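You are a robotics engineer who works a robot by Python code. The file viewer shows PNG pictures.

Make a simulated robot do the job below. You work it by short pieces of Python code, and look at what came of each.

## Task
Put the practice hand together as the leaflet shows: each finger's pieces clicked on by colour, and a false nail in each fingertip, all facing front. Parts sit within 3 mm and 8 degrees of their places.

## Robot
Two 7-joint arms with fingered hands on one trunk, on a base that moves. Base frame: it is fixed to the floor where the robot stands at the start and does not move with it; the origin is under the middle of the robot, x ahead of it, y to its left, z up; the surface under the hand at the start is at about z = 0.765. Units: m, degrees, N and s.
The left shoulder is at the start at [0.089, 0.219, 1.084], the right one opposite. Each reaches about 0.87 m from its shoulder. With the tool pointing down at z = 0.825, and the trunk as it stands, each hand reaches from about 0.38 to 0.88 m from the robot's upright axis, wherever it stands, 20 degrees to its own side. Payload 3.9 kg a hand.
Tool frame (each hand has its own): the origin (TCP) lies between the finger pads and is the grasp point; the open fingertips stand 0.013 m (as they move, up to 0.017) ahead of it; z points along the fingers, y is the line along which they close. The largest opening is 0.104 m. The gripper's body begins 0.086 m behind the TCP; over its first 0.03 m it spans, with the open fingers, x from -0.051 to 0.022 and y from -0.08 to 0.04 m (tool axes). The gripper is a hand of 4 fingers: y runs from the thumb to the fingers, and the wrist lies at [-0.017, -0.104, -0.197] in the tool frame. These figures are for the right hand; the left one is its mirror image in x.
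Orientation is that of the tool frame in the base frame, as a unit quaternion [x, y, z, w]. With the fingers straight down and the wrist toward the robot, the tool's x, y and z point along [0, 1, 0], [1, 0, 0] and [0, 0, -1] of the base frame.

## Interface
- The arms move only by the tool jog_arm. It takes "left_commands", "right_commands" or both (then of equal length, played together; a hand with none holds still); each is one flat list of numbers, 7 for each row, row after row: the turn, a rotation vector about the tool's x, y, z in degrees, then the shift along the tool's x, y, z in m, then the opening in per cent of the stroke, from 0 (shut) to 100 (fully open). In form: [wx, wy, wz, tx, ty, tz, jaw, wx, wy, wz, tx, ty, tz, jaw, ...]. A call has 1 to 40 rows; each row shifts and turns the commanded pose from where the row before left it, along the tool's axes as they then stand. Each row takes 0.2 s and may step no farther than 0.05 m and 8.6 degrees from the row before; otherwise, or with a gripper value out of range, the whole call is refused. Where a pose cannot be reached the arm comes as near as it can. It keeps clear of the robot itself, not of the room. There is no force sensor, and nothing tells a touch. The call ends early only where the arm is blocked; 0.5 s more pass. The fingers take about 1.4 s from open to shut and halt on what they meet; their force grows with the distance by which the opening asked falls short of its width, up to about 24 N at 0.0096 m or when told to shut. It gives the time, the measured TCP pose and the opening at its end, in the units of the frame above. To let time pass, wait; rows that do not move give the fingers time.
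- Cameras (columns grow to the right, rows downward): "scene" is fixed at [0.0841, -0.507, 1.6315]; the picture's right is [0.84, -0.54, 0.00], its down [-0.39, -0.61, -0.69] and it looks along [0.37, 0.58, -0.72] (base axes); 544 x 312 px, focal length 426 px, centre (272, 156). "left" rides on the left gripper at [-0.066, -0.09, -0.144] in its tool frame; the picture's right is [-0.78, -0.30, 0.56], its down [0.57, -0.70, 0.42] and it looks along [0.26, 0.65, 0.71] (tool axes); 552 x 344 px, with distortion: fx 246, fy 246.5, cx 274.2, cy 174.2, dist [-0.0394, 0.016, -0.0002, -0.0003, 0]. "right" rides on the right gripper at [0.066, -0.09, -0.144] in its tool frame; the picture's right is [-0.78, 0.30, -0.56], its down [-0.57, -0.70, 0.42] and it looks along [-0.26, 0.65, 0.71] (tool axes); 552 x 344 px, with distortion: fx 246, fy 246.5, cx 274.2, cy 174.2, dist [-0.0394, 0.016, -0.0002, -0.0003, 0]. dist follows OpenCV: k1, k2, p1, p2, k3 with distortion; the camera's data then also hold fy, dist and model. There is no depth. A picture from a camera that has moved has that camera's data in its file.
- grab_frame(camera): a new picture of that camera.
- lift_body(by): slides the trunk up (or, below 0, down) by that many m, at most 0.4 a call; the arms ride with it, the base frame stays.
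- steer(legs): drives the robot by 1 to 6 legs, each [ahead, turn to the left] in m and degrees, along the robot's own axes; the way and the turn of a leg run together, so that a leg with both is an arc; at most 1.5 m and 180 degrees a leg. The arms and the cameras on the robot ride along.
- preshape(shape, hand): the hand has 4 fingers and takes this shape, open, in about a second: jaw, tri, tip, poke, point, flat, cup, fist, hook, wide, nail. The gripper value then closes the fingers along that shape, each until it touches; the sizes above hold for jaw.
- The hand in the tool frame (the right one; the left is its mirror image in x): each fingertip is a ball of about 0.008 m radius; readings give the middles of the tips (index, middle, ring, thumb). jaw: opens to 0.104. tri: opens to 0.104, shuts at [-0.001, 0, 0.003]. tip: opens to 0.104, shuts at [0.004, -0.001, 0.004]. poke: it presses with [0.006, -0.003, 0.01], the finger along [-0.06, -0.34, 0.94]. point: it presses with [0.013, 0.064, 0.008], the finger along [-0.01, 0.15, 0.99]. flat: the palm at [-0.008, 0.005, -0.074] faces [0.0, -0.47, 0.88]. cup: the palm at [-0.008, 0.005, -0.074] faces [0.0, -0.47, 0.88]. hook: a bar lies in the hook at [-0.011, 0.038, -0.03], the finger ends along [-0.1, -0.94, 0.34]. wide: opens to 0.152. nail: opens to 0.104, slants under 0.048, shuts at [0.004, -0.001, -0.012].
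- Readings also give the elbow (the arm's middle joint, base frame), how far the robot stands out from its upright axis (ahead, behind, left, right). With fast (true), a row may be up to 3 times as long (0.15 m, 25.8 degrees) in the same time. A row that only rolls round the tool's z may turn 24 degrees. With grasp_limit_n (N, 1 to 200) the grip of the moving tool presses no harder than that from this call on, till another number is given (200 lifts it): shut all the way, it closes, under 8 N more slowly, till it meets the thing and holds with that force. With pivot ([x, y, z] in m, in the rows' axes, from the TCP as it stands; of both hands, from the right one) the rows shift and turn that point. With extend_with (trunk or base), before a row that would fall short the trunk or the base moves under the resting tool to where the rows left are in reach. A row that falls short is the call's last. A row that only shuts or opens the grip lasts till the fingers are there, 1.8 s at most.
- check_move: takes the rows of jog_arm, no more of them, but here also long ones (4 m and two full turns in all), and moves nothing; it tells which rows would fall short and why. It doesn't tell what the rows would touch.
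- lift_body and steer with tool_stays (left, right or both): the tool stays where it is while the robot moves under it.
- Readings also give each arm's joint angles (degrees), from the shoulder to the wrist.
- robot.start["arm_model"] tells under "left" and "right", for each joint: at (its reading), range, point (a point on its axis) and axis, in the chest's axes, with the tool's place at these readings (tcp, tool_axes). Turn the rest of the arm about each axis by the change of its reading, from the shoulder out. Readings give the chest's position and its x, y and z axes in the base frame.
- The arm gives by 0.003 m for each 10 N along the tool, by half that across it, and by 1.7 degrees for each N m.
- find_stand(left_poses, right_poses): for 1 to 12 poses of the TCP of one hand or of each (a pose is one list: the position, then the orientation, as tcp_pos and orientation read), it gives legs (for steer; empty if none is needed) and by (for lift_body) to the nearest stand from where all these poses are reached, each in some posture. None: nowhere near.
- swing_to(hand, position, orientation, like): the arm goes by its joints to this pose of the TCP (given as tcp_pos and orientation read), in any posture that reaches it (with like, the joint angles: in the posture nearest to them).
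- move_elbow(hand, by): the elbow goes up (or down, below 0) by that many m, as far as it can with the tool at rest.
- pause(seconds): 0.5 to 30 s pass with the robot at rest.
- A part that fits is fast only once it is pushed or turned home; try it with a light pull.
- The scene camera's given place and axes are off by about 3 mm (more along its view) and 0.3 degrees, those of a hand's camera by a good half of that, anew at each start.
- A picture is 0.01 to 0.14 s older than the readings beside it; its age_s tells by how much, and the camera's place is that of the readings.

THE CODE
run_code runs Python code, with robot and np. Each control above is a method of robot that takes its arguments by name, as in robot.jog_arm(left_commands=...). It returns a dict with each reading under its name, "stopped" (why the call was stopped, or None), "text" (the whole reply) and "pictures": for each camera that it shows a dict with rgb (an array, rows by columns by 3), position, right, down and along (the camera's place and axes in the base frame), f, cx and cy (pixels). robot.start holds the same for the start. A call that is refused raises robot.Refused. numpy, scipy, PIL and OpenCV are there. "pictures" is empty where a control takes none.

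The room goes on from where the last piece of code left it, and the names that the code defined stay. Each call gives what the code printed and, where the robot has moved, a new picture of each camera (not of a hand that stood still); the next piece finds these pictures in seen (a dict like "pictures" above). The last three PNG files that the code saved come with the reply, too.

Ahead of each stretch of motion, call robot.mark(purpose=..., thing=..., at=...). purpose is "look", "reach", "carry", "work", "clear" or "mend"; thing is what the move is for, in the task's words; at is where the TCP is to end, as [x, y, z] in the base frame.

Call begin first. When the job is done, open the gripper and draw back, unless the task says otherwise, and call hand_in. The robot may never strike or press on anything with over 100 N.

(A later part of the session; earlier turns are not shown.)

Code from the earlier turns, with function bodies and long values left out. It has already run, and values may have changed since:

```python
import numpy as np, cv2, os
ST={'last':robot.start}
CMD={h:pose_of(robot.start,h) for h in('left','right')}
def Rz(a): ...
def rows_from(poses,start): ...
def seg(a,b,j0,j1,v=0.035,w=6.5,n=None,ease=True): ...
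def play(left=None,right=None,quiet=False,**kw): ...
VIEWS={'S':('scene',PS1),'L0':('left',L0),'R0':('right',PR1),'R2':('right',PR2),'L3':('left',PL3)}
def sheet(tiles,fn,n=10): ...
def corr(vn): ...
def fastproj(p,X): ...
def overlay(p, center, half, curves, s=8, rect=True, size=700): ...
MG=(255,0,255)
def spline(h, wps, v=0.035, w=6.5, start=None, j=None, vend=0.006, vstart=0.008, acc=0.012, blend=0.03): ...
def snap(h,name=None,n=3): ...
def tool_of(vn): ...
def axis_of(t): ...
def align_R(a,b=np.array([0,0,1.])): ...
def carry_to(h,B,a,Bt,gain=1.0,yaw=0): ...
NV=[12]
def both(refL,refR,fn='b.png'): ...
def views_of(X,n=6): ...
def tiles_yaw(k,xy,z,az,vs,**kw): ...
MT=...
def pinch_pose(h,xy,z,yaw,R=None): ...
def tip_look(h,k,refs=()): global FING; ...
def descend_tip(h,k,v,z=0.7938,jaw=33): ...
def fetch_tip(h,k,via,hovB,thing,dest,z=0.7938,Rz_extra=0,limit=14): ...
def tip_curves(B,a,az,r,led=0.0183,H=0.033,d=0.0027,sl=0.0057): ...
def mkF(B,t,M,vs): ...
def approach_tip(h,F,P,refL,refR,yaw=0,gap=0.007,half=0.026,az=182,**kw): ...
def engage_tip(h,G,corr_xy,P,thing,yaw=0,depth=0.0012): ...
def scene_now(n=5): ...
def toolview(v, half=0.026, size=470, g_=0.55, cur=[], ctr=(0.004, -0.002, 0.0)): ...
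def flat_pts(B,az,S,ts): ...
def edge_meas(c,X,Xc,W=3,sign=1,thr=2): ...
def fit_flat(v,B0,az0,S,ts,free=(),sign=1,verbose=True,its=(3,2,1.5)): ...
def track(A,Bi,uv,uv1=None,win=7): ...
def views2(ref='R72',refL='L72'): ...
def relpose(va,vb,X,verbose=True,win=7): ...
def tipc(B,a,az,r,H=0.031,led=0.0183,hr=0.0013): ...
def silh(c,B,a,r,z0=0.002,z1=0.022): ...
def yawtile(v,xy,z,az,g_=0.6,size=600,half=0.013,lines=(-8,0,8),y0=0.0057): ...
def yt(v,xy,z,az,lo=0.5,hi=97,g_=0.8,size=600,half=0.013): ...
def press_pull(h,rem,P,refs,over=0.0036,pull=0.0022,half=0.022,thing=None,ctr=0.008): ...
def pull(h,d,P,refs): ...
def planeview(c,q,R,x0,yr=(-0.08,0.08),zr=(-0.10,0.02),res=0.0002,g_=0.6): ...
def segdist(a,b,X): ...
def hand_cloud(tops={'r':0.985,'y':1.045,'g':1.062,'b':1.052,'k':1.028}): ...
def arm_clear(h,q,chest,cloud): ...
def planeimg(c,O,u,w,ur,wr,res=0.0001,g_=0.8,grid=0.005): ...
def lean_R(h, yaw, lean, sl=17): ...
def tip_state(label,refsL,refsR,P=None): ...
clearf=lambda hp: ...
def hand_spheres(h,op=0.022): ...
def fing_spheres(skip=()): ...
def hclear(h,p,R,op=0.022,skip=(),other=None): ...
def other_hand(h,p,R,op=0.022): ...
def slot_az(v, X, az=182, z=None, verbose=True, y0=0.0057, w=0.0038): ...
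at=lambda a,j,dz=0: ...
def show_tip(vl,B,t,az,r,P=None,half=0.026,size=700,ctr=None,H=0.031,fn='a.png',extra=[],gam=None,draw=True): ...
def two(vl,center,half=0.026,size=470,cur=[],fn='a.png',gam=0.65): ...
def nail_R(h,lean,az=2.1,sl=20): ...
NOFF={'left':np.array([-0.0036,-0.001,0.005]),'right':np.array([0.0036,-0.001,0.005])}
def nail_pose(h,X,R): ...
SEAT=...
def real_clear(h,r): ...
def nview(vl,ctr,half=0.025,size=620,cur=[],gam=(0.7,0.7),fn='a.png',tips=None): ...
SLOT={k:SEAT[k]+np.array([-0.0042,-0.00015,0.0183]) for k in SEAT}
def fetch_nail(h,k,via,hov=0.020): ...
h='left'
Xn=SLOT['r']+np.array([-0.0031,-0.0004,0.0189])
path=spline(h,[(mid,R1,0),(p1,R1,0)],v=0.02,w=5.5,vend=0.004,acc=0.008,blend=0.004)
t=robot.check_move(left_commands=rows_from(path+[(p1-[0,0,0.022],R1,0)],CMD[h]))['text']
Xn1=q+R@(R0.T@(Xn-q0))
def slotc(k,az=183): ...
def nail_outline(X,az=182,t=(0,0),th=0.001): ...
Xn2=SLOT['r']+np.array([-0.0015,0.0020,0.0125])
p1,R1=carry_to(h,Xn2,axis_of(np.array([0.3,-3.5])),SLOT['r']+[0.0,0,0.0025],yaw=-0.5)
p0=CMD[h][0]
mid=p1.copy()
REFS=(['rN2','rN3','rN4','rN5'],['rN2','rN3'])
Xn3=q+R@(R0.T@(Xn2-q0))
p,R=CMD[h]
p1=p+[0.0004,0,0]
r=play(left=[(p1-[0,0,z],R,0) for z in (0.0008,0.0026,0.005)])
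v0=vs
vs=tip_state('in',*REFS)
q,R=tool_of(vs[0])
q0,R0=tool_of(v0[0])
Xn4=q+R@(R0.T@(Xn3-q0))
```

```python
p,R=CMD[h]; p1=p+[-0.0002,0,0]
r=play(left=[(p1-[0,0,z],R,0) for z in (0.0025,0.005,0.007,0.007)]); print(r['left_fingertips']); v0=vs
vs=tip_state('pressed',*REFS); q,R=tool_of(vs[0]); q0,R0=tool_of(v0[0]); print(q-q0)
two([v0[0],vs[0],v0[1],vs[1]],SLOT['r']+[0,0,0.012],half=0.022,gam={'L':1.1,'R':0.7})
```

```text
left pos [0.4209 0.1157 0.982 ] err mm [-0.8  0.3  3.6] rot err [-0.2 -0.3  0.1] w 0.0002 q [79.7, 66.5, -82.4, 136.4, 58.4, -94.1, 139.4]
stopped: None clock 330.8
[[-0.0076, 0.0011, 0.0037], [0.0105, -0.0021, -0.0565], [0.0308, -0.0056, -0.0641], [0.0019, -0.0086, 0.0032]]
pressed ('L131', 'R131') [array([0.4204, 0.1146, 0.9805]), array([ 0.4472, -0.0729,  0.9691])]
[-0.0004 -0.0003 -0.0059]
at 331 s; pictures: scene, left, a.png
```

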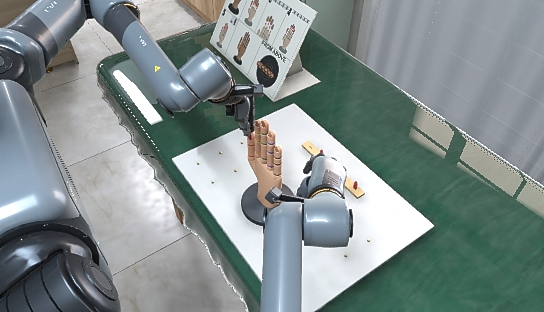

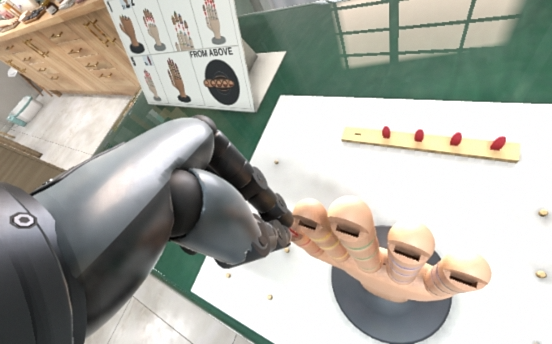

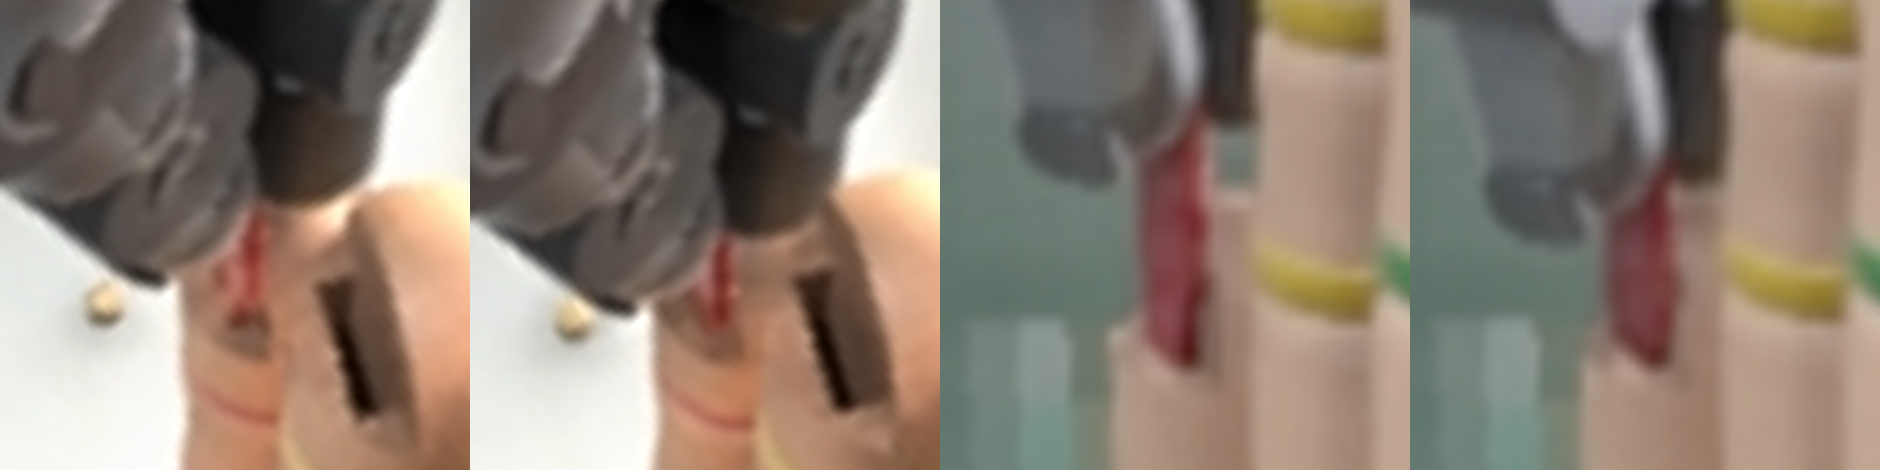

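```python
p,R=CMD[h]
r=play(left=[(p-[0,0,0.0022],R,0)]*2); print(r['left_fingertips'])
wa=tip_state('pressed',*REFS)
wb=pull(h,0.0022+0.0013+0.0022,None,REFS); print(ST['last']['left_fingertips'])
two([vs[1],wa[1],wb[1],wb[0]],SLOT['r']+[0,0,0.012],half=0.02,gam={'L':1.1,'R':0.7})
def redmap(v,ctr,half=0.02,size=470):
    im=overlay(corr(v),ctr,half,[],size=size).astype(float); m=(im[...,0]-im[...,1])/(im.sum(2)+20)
    return cv2.applyColorMap((np.clip(m/0.3,0,1)*255).astype(np.uint8),cv2.COLORMAP_TURBO)[...,::-1].copy()
sheet([redmap(v,SLOT['r']+[0,0,0.012]) for v in (v0[1],vs[1],wa[1],wb[1])],'b.png',4)
```

```text
left pos [0.4205 0.1156 0.9818] err mm [-1.2  0.2  5.6] rot err [-0.3 -0.2 -0. ] w 0.0002 q [79.6, 66.6, -82.4, 136.5, 58.2, -94.1, 139.5]
stopped: None clock 331.4
[[-0.0076, 0.0011, 0.0037], [0.0105, -0.0021, -0.0565], [0.0308, -0.0056, -0.0641], [0.0019, -0.0086, 0.0032]]
pressed ('L132', 'R132') [array([0.4194, 0.1148, 0.9814]), array([ 0.447, -0.073,  0.969])]
left pos [0.4203 0.117  0.9828] err mm [-1.4  1.6  0.9] rot err [-0.2  0.1 -0. ] w 0.0002 q [79.8, 66.7, -82.0, 136.5, 59.0, -94.3, 139.1]
stopped: None clock 332.0
pulled ('L133', 'R133') [array([0.4212, 0.1155, 0.9827]), array([ 0.4475, -0.0726,  0.9688])]
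[[-0.0061, 0.0014, 0.0038], [0.0105, -0.0021, -0.0565], [0.0308, -0.0056, -0.0641], [0.0019, -0.0086, 0.0032]]
at 332 s; pictures: scene, a.png, b.png
```

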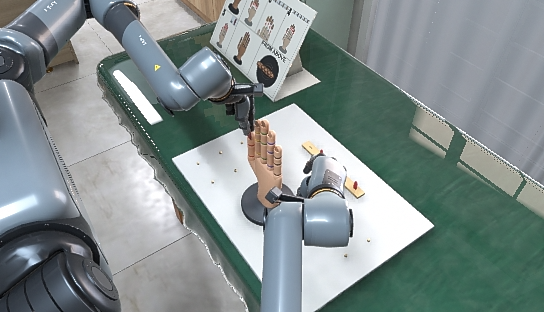

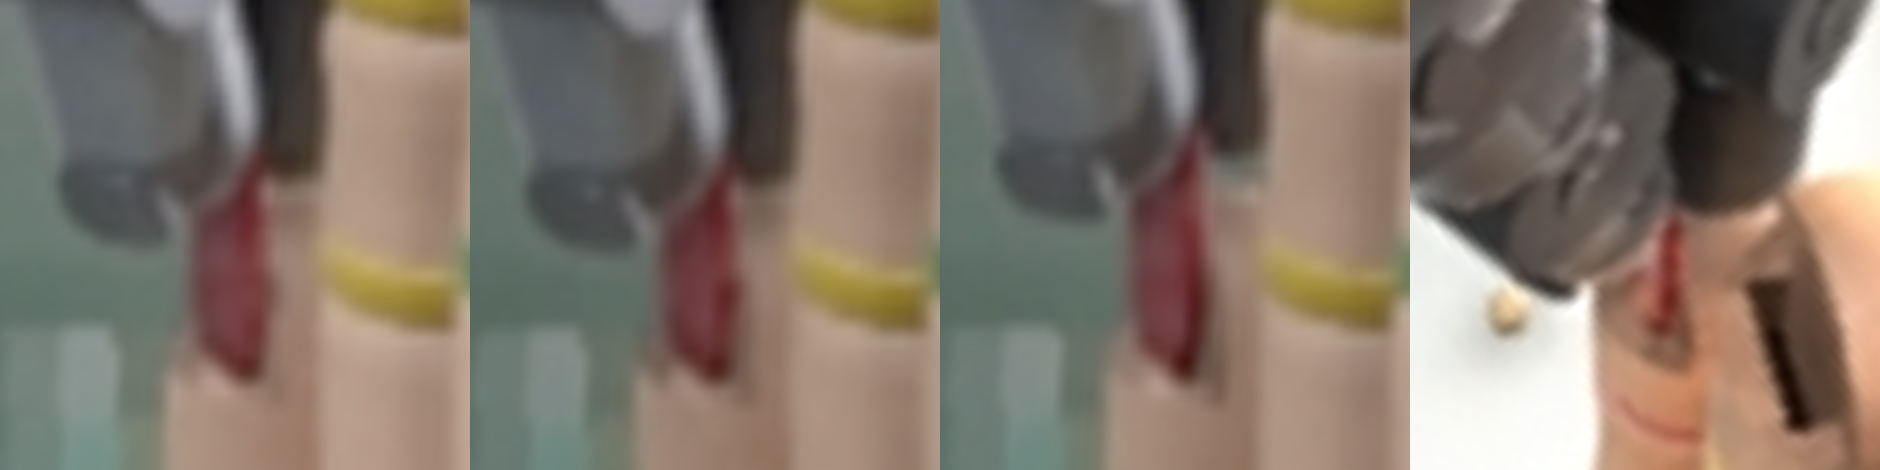

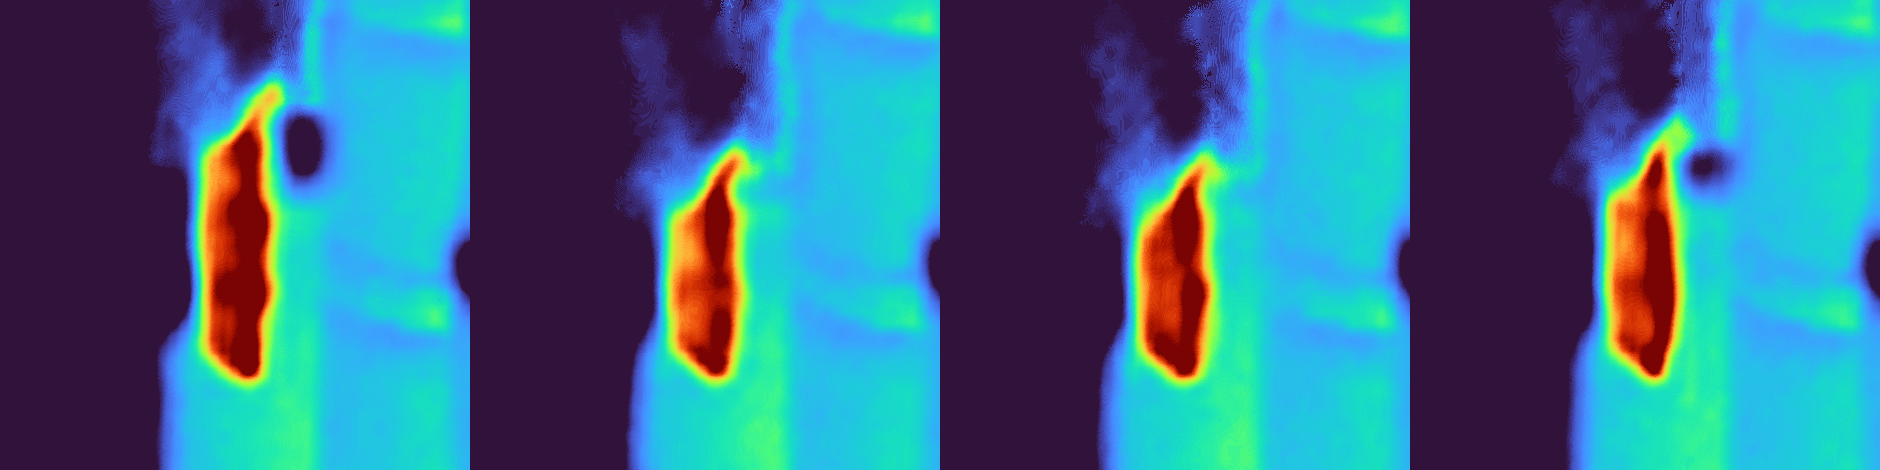

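```python
p,R=CMD[h]
robot.mark(purpose='mend',thing='false nail',at=(p+[0,0,0.001]).tolist())
r=play(left=[(p,R,14)]); print(r['left_fingertips'])
wc=tip_state('open',*REFS); q,R=tool_of(wc[0])
Xs_=SLOT['r']+[0,0,-0.010]
def nail_outline(X,az=182,t=(0,0),th=0.001):
    Fr=align_R(np.array([0,0,1.]),axis_of(np.array(t,float)))@Rz(az)
    prof=[(0,0.0044),(0.0095,0.0044),(0.0101,0.0048),(0.015,0.0058),(0.021,0.006),(0.027,0.0054),(0.032,0.004),(0.036,0.002),(0.0375,0)]
    o=[(w,z) for z,w in prof]+[(-w,z) for z,w in prof[::-1]]+[(prof[0][1],0)]
    return [(np.array(X)+np.array([[s*th,w,z] for w,z in o])@Fr.T,(0,255,0) if s>0 else (255,255,0)) for s in (1,-1)]
nview(wc,SLOT['r']+[0,0,0.014],half=0.024,size=700,cur=[],gam=(1.1,0.6))
nview(wc,SLOT['r']+[0,0,0.014],half=0.024,size=700,cur=slotc('r')+nail_outline(Xs_),gam=(1.1,0.6),fn='b.png')
```

```text
left pos [0.4204 0.1168 0.9831] err mm [-1.3  1.4  1.2] rot err [-0.2  0.1 -0. ] w 0.0151 q [79.8, 66.7, -82.0, 136.5, 58.9, -94.3, 139.1]
stopped: None clock 333.5
[[-0.0078, 0.0144, 0.0033], [0.0108, -0.0038, -0.046], [0.0304, -0.0068, -0.0551], [0.0002, -0.0161, 0.0037]]
open ('L134', 'R134') [array([0.4213, 0.1153, 0.983 ]), array([ 0.4475, -0.0727,  0.9688])]
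at 334 s; pictures: scene, left, a.png, b.png
```

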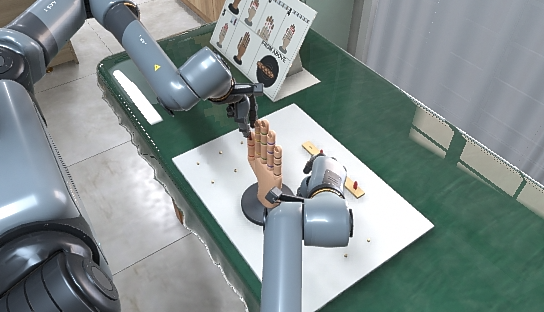

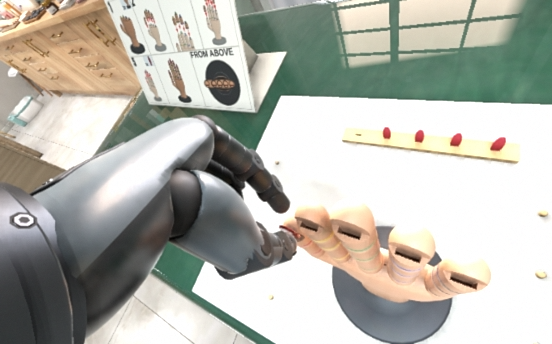

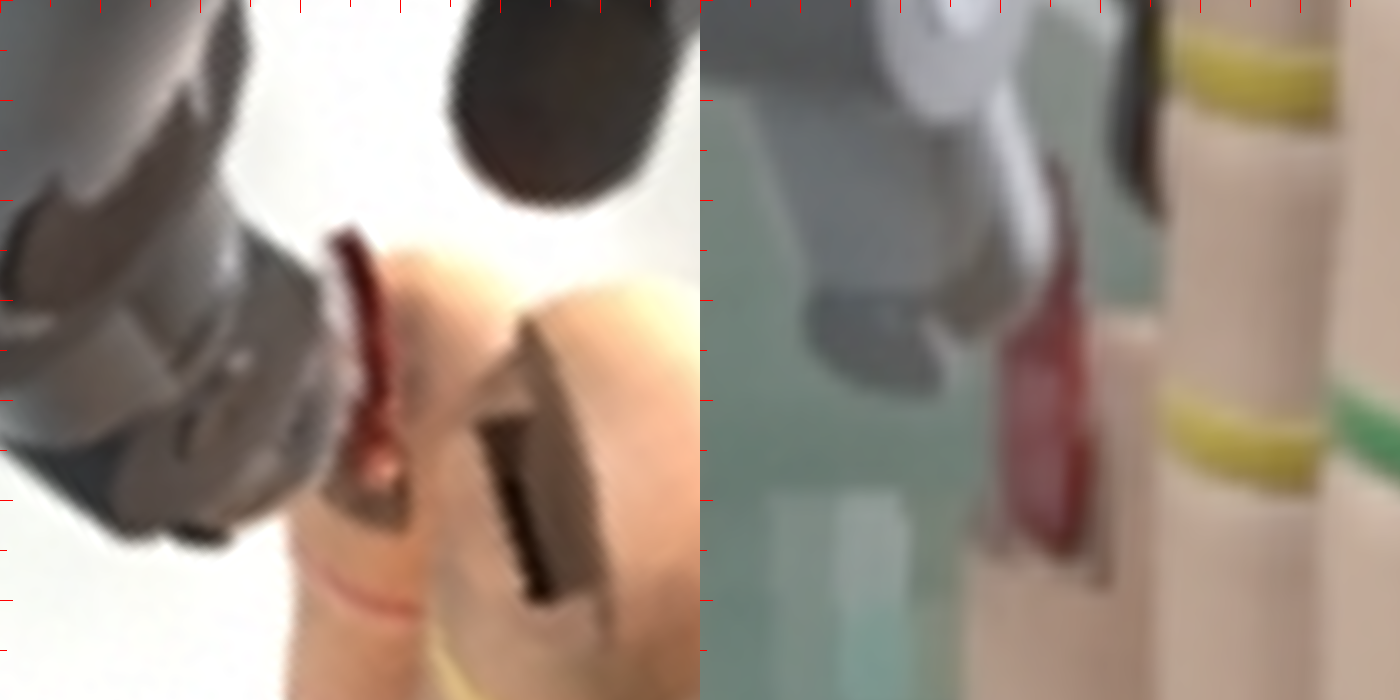

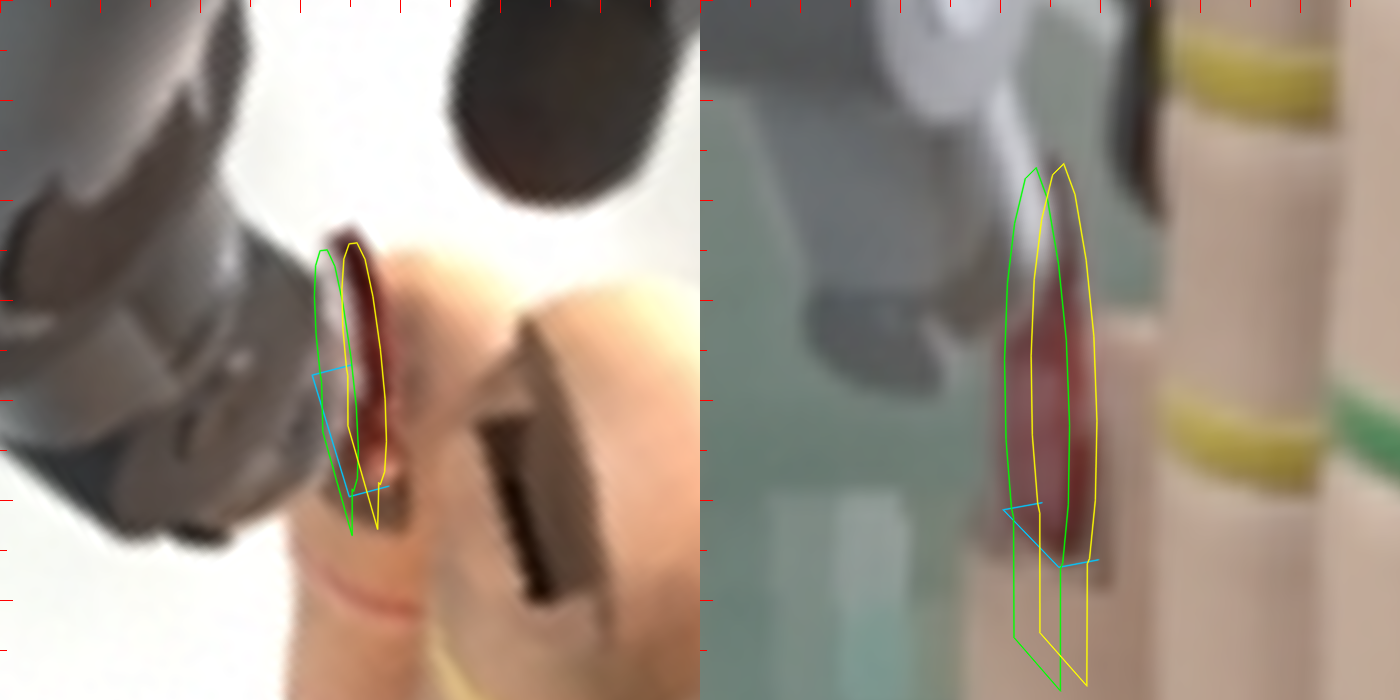

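```python
p,R=CMD[h]; p1=p+[-0.0003,-0.0006,0.001]
robot.mark(purpose='work',thing='false nail',at=(p1-[0,0,0.002]).tolist())
r=play(left=[(p1,R,14),(p1,R,0)],grasp_limit_n=7.5); print(r['left_fingertips'])
w0=tip_state('closed',*REFS)
r=play(left=[(p1-[0,0,z],R,0) for z in (0.002,0.0042,0.0042)]); print(r['left_fingertips'])
wa=tip_state('pressed',*REFS)
two([w0[0],wa[0],w0[1],wa[1]],SLOT['r']+[0,0,0.014],half=0.02,gam={'L':1.1,'R':0.6})
```

```text
left pos [0.4206 0.1142 0.9836] err mm [-0.8 -0.6  0.7] rot err [-0.2  0.1 -0. ] w 0.0006 q [79.9, 66.6, -81.9, 136.5, 59.1, -94.5, 139.2]
stopped: None clock 334.6
[[-0.0067, 0.0041, 0.0042], [0.0108, -0.0043, -0.047], [0.0304, -0.0068, -0.0551], [0.0011, -0.008, 0.0016]]
closed ('L135', 'R135') [array([0.4203, 0.1148, 0.9837]), array([ 0.4475, -0.0727,  0.9688])]
left pos [0.42   0.1141 0.9821] err mm [-1.4 -0.7  3.4] rot err [-0.2  0.1 -0. ] w 0.0 q [79.7, 66.5, -82.1, 136.5, 58.7, -94.4, 139.4]
stopped: None clock 335.7
[[-0.007, 0.0034, 0.0027], [0.0106, -0.0031, -0.0562], [0.0303, -0.006, -0.0641], [0.0006, -0.0076, 0.0022]]
pressed ('L136', 'R136') [array([0.4197, 0.1149, 0.9821]), array([ 0.4473, -0.0728,  0.969 ])]
at 336 s; pictures: scene, left, a.png
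```

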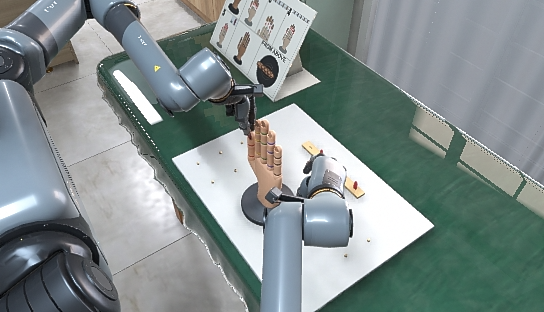

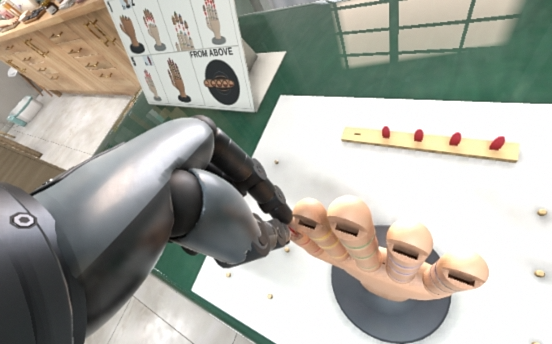

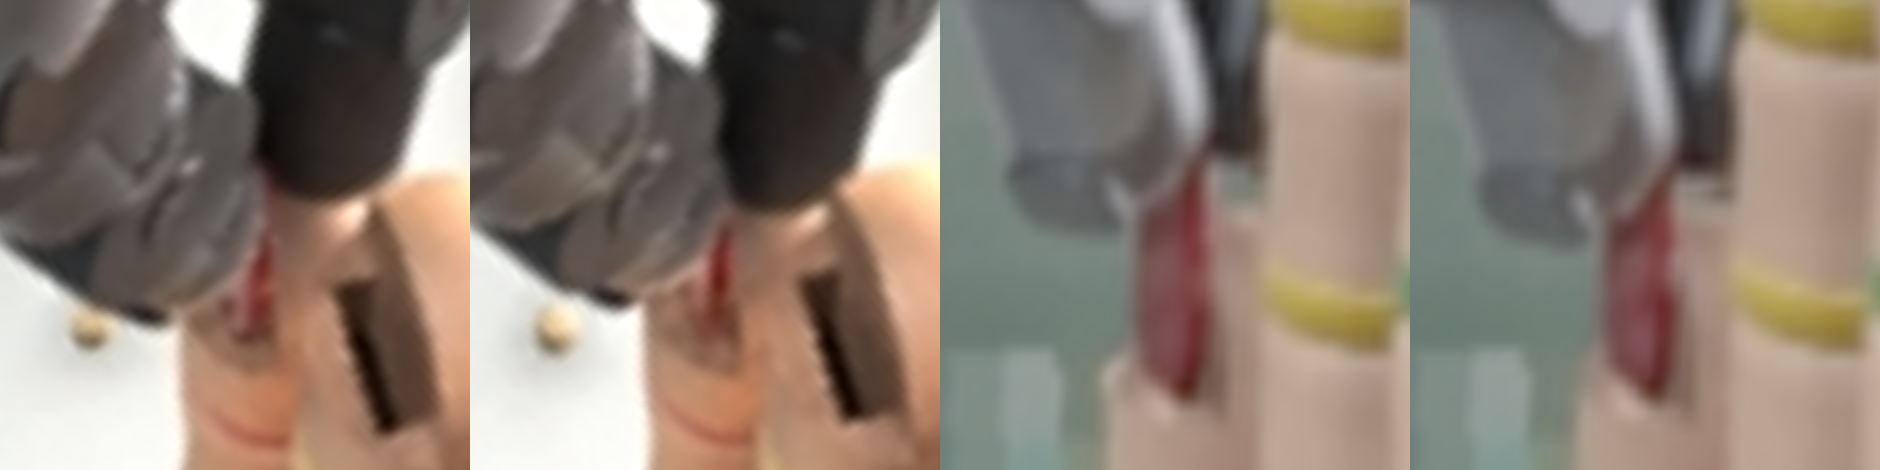

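```python
p,R=CMD[h]
r=play(left=[(p-[0,0,0.001],R,0)]*2+[(p+[0,0,z],R,0) for z in (0.0025,0.0057,0.0057)]); print(r['left_fingertips'])
wb=tip_state('pulled',*REFS)
two([wa[0],wb[0],wa[1],wb[1]],SLOT['r']+[0,0,0.014],half=0.02,gam={'L':1.1,'R':0.6})
print('cmd',CMD[h][0])
```

```text
left pos [0.4201 0.1153 0.9857] err mm [-1.3  0.5  1.3] rot err [-0.1 -0.1  0.1] w 0.0001 q [80.4, 66.6, -82.6, 136.5, 59.2, -94.1, 139.5]
stopped: None clock 336.9
[[-0.007, 0.0034, 0.0027], [0.0106, -0.0031, -0.0562], [0.0299, -0.0055, -0.0651], [0.0006, -0.0076, 0.0022]]
pulled ('L137', 'R137') [array([0.4195, 0.1147, 0.9853]), array([ 0.4474, -0.0728,  0.9687])]
cmd [0.4214 0.1148 0.9844]
at 337 s; pictures: scene, left, a.png
```

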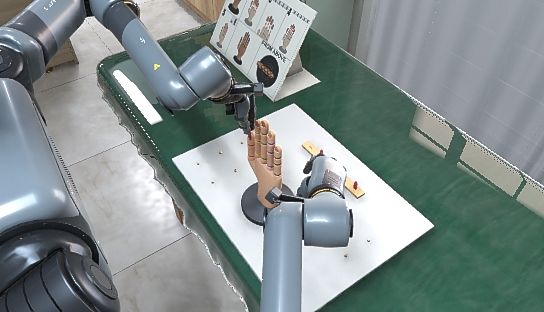

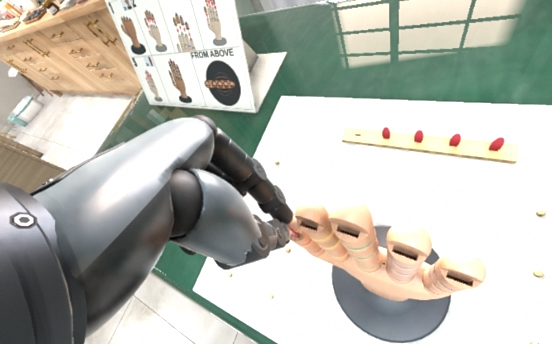

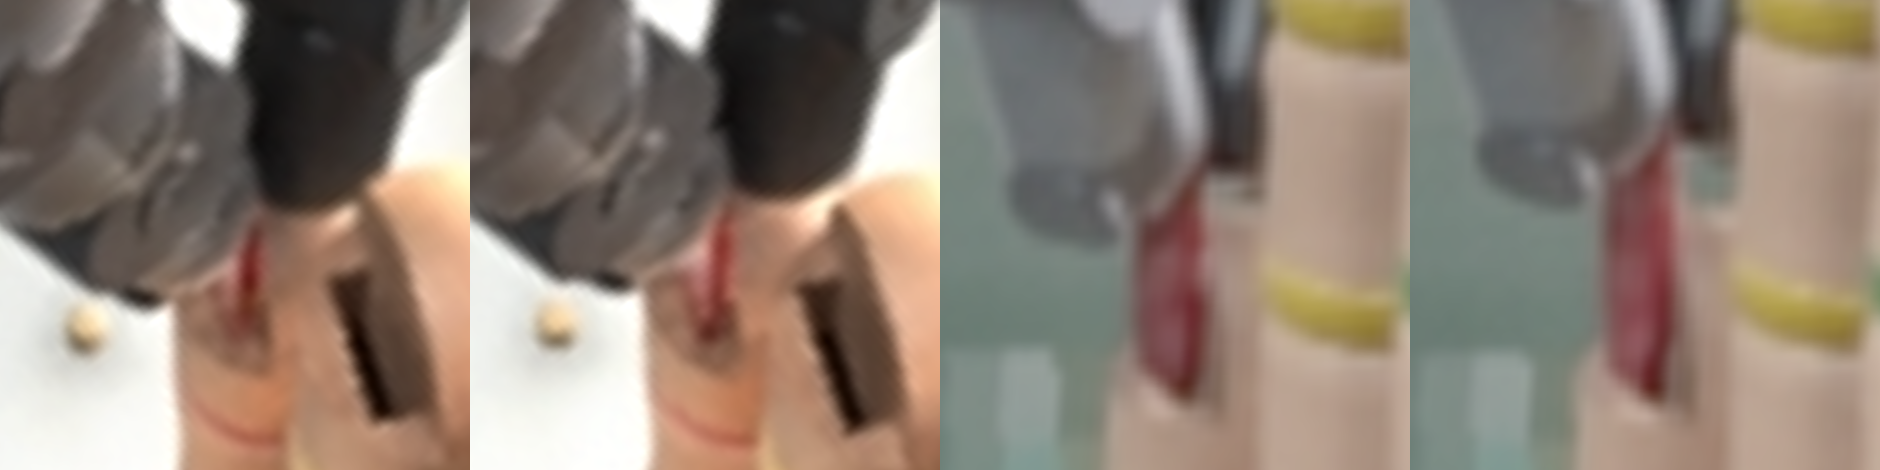

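```python
ref='R135'; c=corr(ref); q,R=tool_of('L135')
pts={'thumbIP':q+R@np.array([-0.008,-0.021,-0.014]),'thumbMCP':q+R@np.array([-0.01,-0.036,-0.046]),'idxPIP':q+R@np.array([-0.019,0.024,-0.031]),'ring_r':SEAT['r']+[-0.005,-0.008,0.002],'ring_g':SEAT['g']+[-0.005,-0.008,0.002]}
cm={'R129':0.9904,'R130':0.9854,'R131':0.9784,'R132':0.9762,'R133':0.9819,'R134':0.9819,'R135':0.9829,'R136':0.9787,'R137':0.9844}
for v in cm:
    out=[]; qv=tool_of('L'+v[1:])[0]
    for k,X in pts.items():
        u0=fastproj(c,X[None])[0]; dz=(fastproj(c,(X+[0,0,0.001])[None])[0]-u0); g0=u0+(dz*(qv[2]-q[2])*1000 if 'ring' not in k else 0)
        u,cost=track(VIEWS[ref][1]['rgb'],VIEWS[v][1]['rgb'],u0,g0,win=6); out.append(f"{k} {((u-u0)@dz/(dz@dz)):+.2f}")
    print(v,'cmd %+.1f'%((cm[v]-0.9829)*1000),' '.join(out))
im=overlay(c,q+[0,0,0.01],0.06,[(X,MG) for X in pts.values()],size=700); 
lf=corr('L137')['rgb'][0:135,130:290]; sheet([im,cv2.resize(lf,(830,700),interpolation=cv2.INTER_CUBIC)[:,:700]],'a.png',2)
```

```text
R129 cmd +7.5 thumbIP +8.40 thumbMCP +8.27 idxPIP +2.02 ring_r +0.12 ring_g +0.15
R130 cmd +2.5 thumbIP +3.12 thumbMCP +2.41 idxPIP +1.06 ring_r -0.05 ring_g -0.02
R131 cmd -4.5 thumbIP -2.70 thumbMCP -3.06 idxPIP -0.91 ring_r -0.21 ring_g -0.15
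R132 cmd -6.7 thumbIP -3.16 thumbMCP -3.49 idxPIP -1.10 ring_r -0.11 ring_g -0.10
R133 cmd -1.0 thumbIP -0.62 thumbMCP -1.10 idxPIP -0.17 ring_r -0.13 ring_g +0.00
R134 cmd -1.0 thumbIP -1.85 thumbMCP +0.24 idxPIP -1.94 ring_r -0.09 ring_g -0.01
R135 cmd +0.0 thumbIP +0.00 thumbMCP +0.00 idxPIP +0.00 ring_r +0.00 ring_g +0.00
R136 cmd -4.2 thumbIP -1.51 thumbMCP -2.01 idxPIP -0.34 ring_r -0.04 ring_g -0.07
R137 cmd +1.5 thumbIP +2.11 thumbMCP +1.64 idxPIP +0.19 ring_r +0.23 ring_g +0.25
at 337 s; pictures: a.png
```

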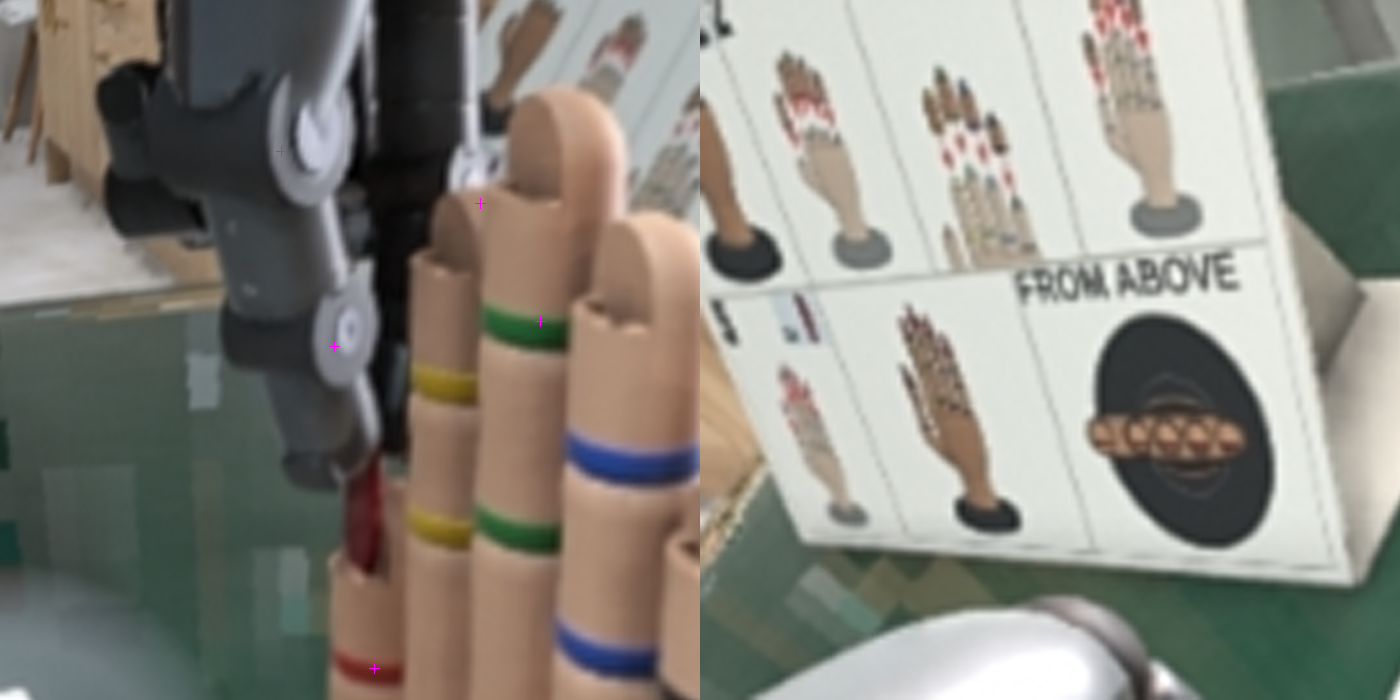

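```python
import inspect
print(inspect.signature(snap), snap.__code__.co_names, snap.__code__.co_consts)
print(REFS, NV, NOFF)
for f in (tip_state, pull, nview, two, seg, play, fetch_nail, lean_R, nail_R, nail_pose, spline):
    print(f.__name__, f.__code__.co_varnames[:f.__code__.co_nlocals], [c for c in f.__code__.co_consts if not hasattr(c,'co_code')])
nview(['L137','R137'], SLOT['r']+np.array([0,0,0.014]), half=0.03, size=620)
from PIL import Image
sc=robot.grab_frame(camera='scene')
im=sc['pictures']['scene']['rgb']
Image.fromarray(im).resize((1088,624),Image.LANCZOS).save('s.png')
```

```text
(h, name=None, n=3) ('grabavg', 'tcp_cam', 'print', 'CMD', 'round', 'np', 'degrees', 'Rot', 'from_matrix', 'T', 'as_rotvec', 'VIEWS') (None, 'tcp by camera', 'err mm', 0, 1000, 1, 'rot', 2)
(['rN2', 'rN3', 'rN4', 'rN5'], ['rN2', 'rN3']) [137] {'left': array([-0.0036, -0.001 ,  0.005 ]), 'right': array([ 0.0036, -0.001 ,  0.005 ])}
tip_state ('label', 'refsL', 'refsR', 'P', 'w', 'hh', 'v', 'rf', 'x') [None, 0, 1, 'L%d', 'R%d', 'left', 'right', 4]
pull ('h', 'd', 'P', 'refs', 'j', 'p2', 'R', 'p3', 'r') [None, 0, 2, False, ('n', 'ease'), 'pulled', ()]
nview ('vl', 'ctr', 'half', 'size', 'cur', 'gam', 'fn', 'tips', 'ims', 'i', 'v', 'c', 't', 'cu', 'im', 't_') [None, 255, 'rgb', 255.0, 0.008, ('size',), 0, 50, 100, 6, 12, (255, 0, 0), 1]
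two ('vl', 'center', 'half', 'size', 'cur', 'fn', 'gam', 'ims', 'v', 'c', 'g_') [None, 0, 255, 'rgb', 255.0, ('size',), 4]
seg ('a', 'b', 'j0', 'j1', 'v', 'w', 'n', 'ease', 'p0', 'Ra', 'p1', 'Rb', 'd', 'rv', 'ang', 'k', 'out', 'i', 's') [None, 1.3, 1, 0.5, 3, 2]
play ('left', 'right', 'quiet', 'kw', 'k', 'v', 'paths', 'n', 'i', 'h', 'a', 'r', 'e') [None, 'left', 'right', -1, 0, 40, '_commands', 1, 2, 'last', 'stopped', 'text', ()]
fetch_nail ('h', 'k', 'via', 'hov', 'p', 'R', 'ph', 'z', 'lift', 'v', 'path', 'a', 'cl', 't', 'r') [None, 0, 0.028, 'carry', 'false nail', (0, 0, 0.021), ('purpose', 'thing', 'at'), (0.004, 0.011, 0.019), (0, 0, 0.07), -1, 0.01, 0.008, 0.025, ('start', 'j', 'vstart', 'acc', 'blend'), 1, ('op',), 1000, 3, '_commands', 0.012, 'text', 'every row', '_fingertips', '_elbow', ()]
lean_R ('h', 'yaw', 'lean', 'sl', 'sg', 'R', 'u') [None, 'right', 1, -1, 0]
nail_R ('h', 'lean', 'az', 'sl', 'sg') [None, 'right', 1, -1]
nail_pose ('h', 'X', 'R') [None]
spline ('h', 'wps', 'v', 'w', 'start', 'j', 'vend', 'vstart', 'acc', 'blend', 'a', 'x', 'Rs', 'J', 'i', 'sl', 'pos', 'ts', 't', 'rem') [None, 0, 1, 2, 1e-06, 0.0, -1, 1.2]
at 337 s; pictures: a.png, s.png
```

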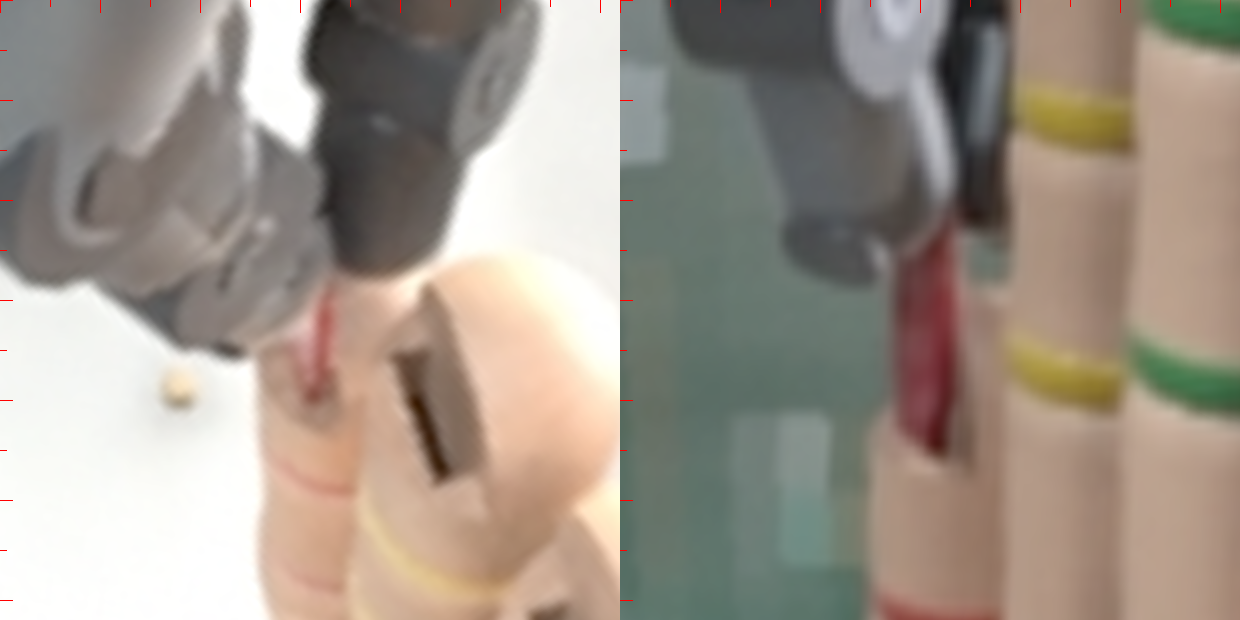

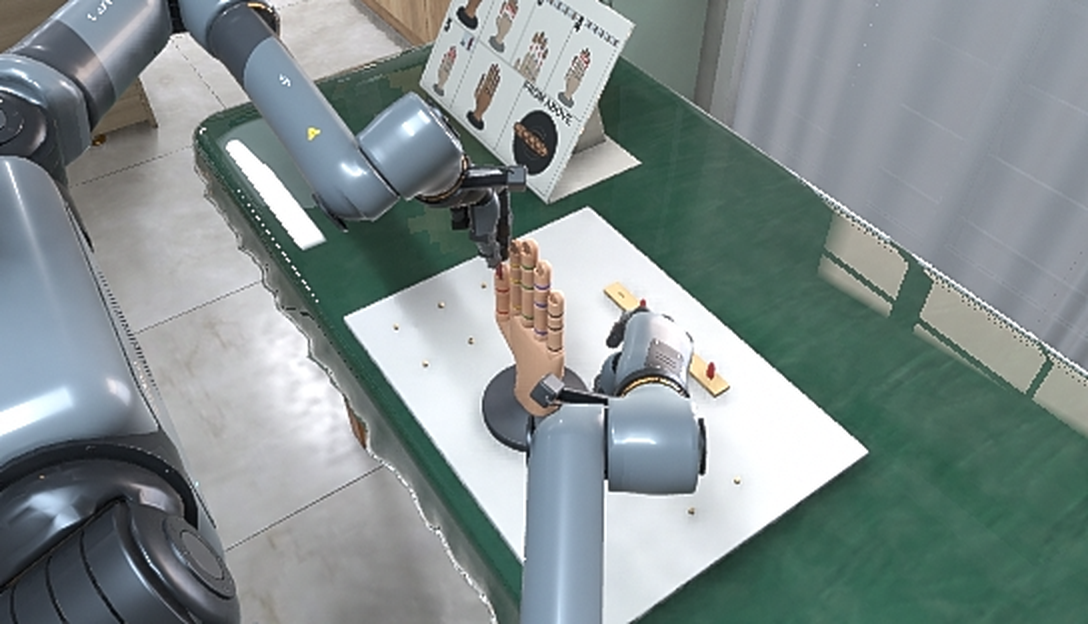

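```python
p,R=CMD['left']; p=p.copy()
p1=p+np.array([0,0,0.0105])
robot.mark(purpose='work',thing='false nail in the thumb',at=p1.tolist())
r=play(left=seg((p,R),(p1,R),0,0,n=4))
print(r['left_tcp_pos'], r['left_fingertips'], r['stopped'])
L,Rv=tip_state('lifted',*REFS)
nview([L,Rv], SLOT['r']+np.array([0,0,0.012]), half=0.025, size=620, cur=slotc('r'))
nview([L,Rv], SLOT['r']+np.array([0,0,0.012]), half=0.025, size=620, fn='b.png')
```

```text
left pos [0.4216 0.1133 0.998 ] err mm [ 0.2 -1.5  3.1] rot err [-0.2 -0.  -0. ] w 0.0001 q [81.3, 67.2, -81.1, 136.9, 61.1, -94.9, 138.9]
stopped: None clock 338.2
[0.4216, 0.1133, 0.998] [[-0.007, 0.0034, 0.0027], [0.0106, -0.0031, -0.0562], [0.0299, -0.0055, -0.0651], [0.0006, -0.0076, 0.0022]] None
lifted ('L138', 'R138') [array([0.4197, 0.1145, 0.9977]), array([ 0.4476, -0.0727,  0.9688])]
at 338 s; pictures: scene, left, a.png, b.png
```

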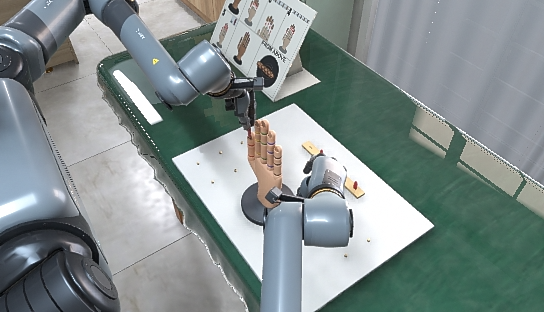

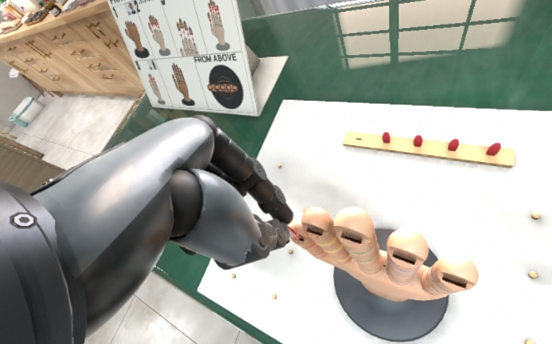

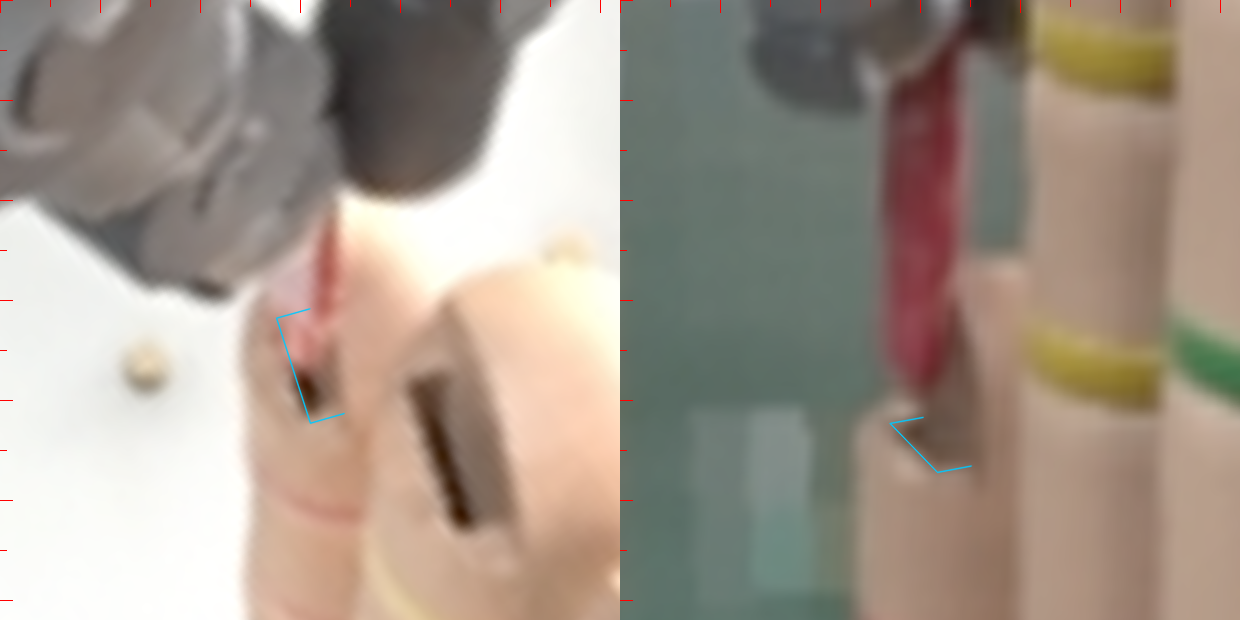

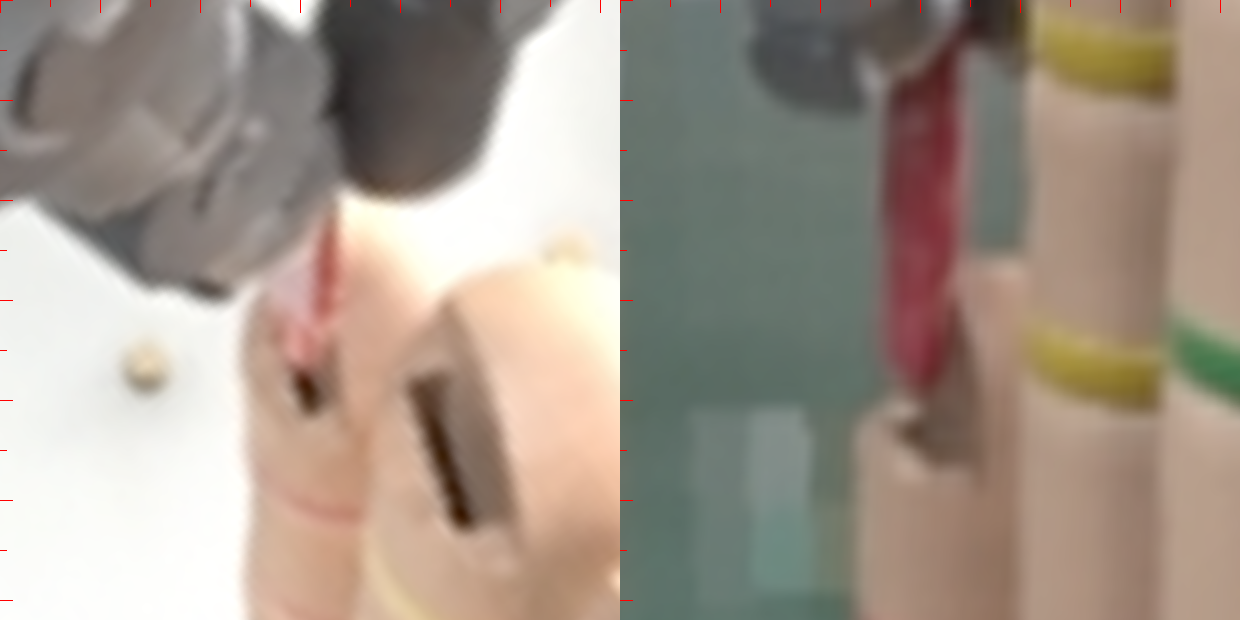

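```python
print(tool_of('L137')[0], tool_of('L138')[0], tool_of('L136')[0], tool_of('L135')[0])
p,R=CMD['left']; p=p.copy()
p1=p+np.array([0,0.0003,-0.0105])
r=play(left=seg((p,R),(p1,R),0,0,n=5))
L,Rv=tip_state('fed',*REFS)
nview([L,Rv], SLOT['r']+np.array([0,0,0.012]), half=0.025, size=620)
```

```text
[0.4195 0.1147 0.9853] [0.4197 0.1145 0.9977] [0.4197 0.1149 0.9821] [0.4203 0.1148 0.9837]
left pos [0.4208 0.1151 0.9867] err mm [-0.6 -0.   2.3] rot err [-0.2 -0.1 -0. ] w 0.0001 q [80.2, 66.9, -82.1, 136.6, 59.2, -94.2, 139.2]
stopped: None clock 339.5
fed ('L139', 'R139') [array([0.4197, 0.116 , 0.9869]), array([ 0.4475, -0.0727,  0.9687])]
at 340 s; pictures: scene, left, a.png
```

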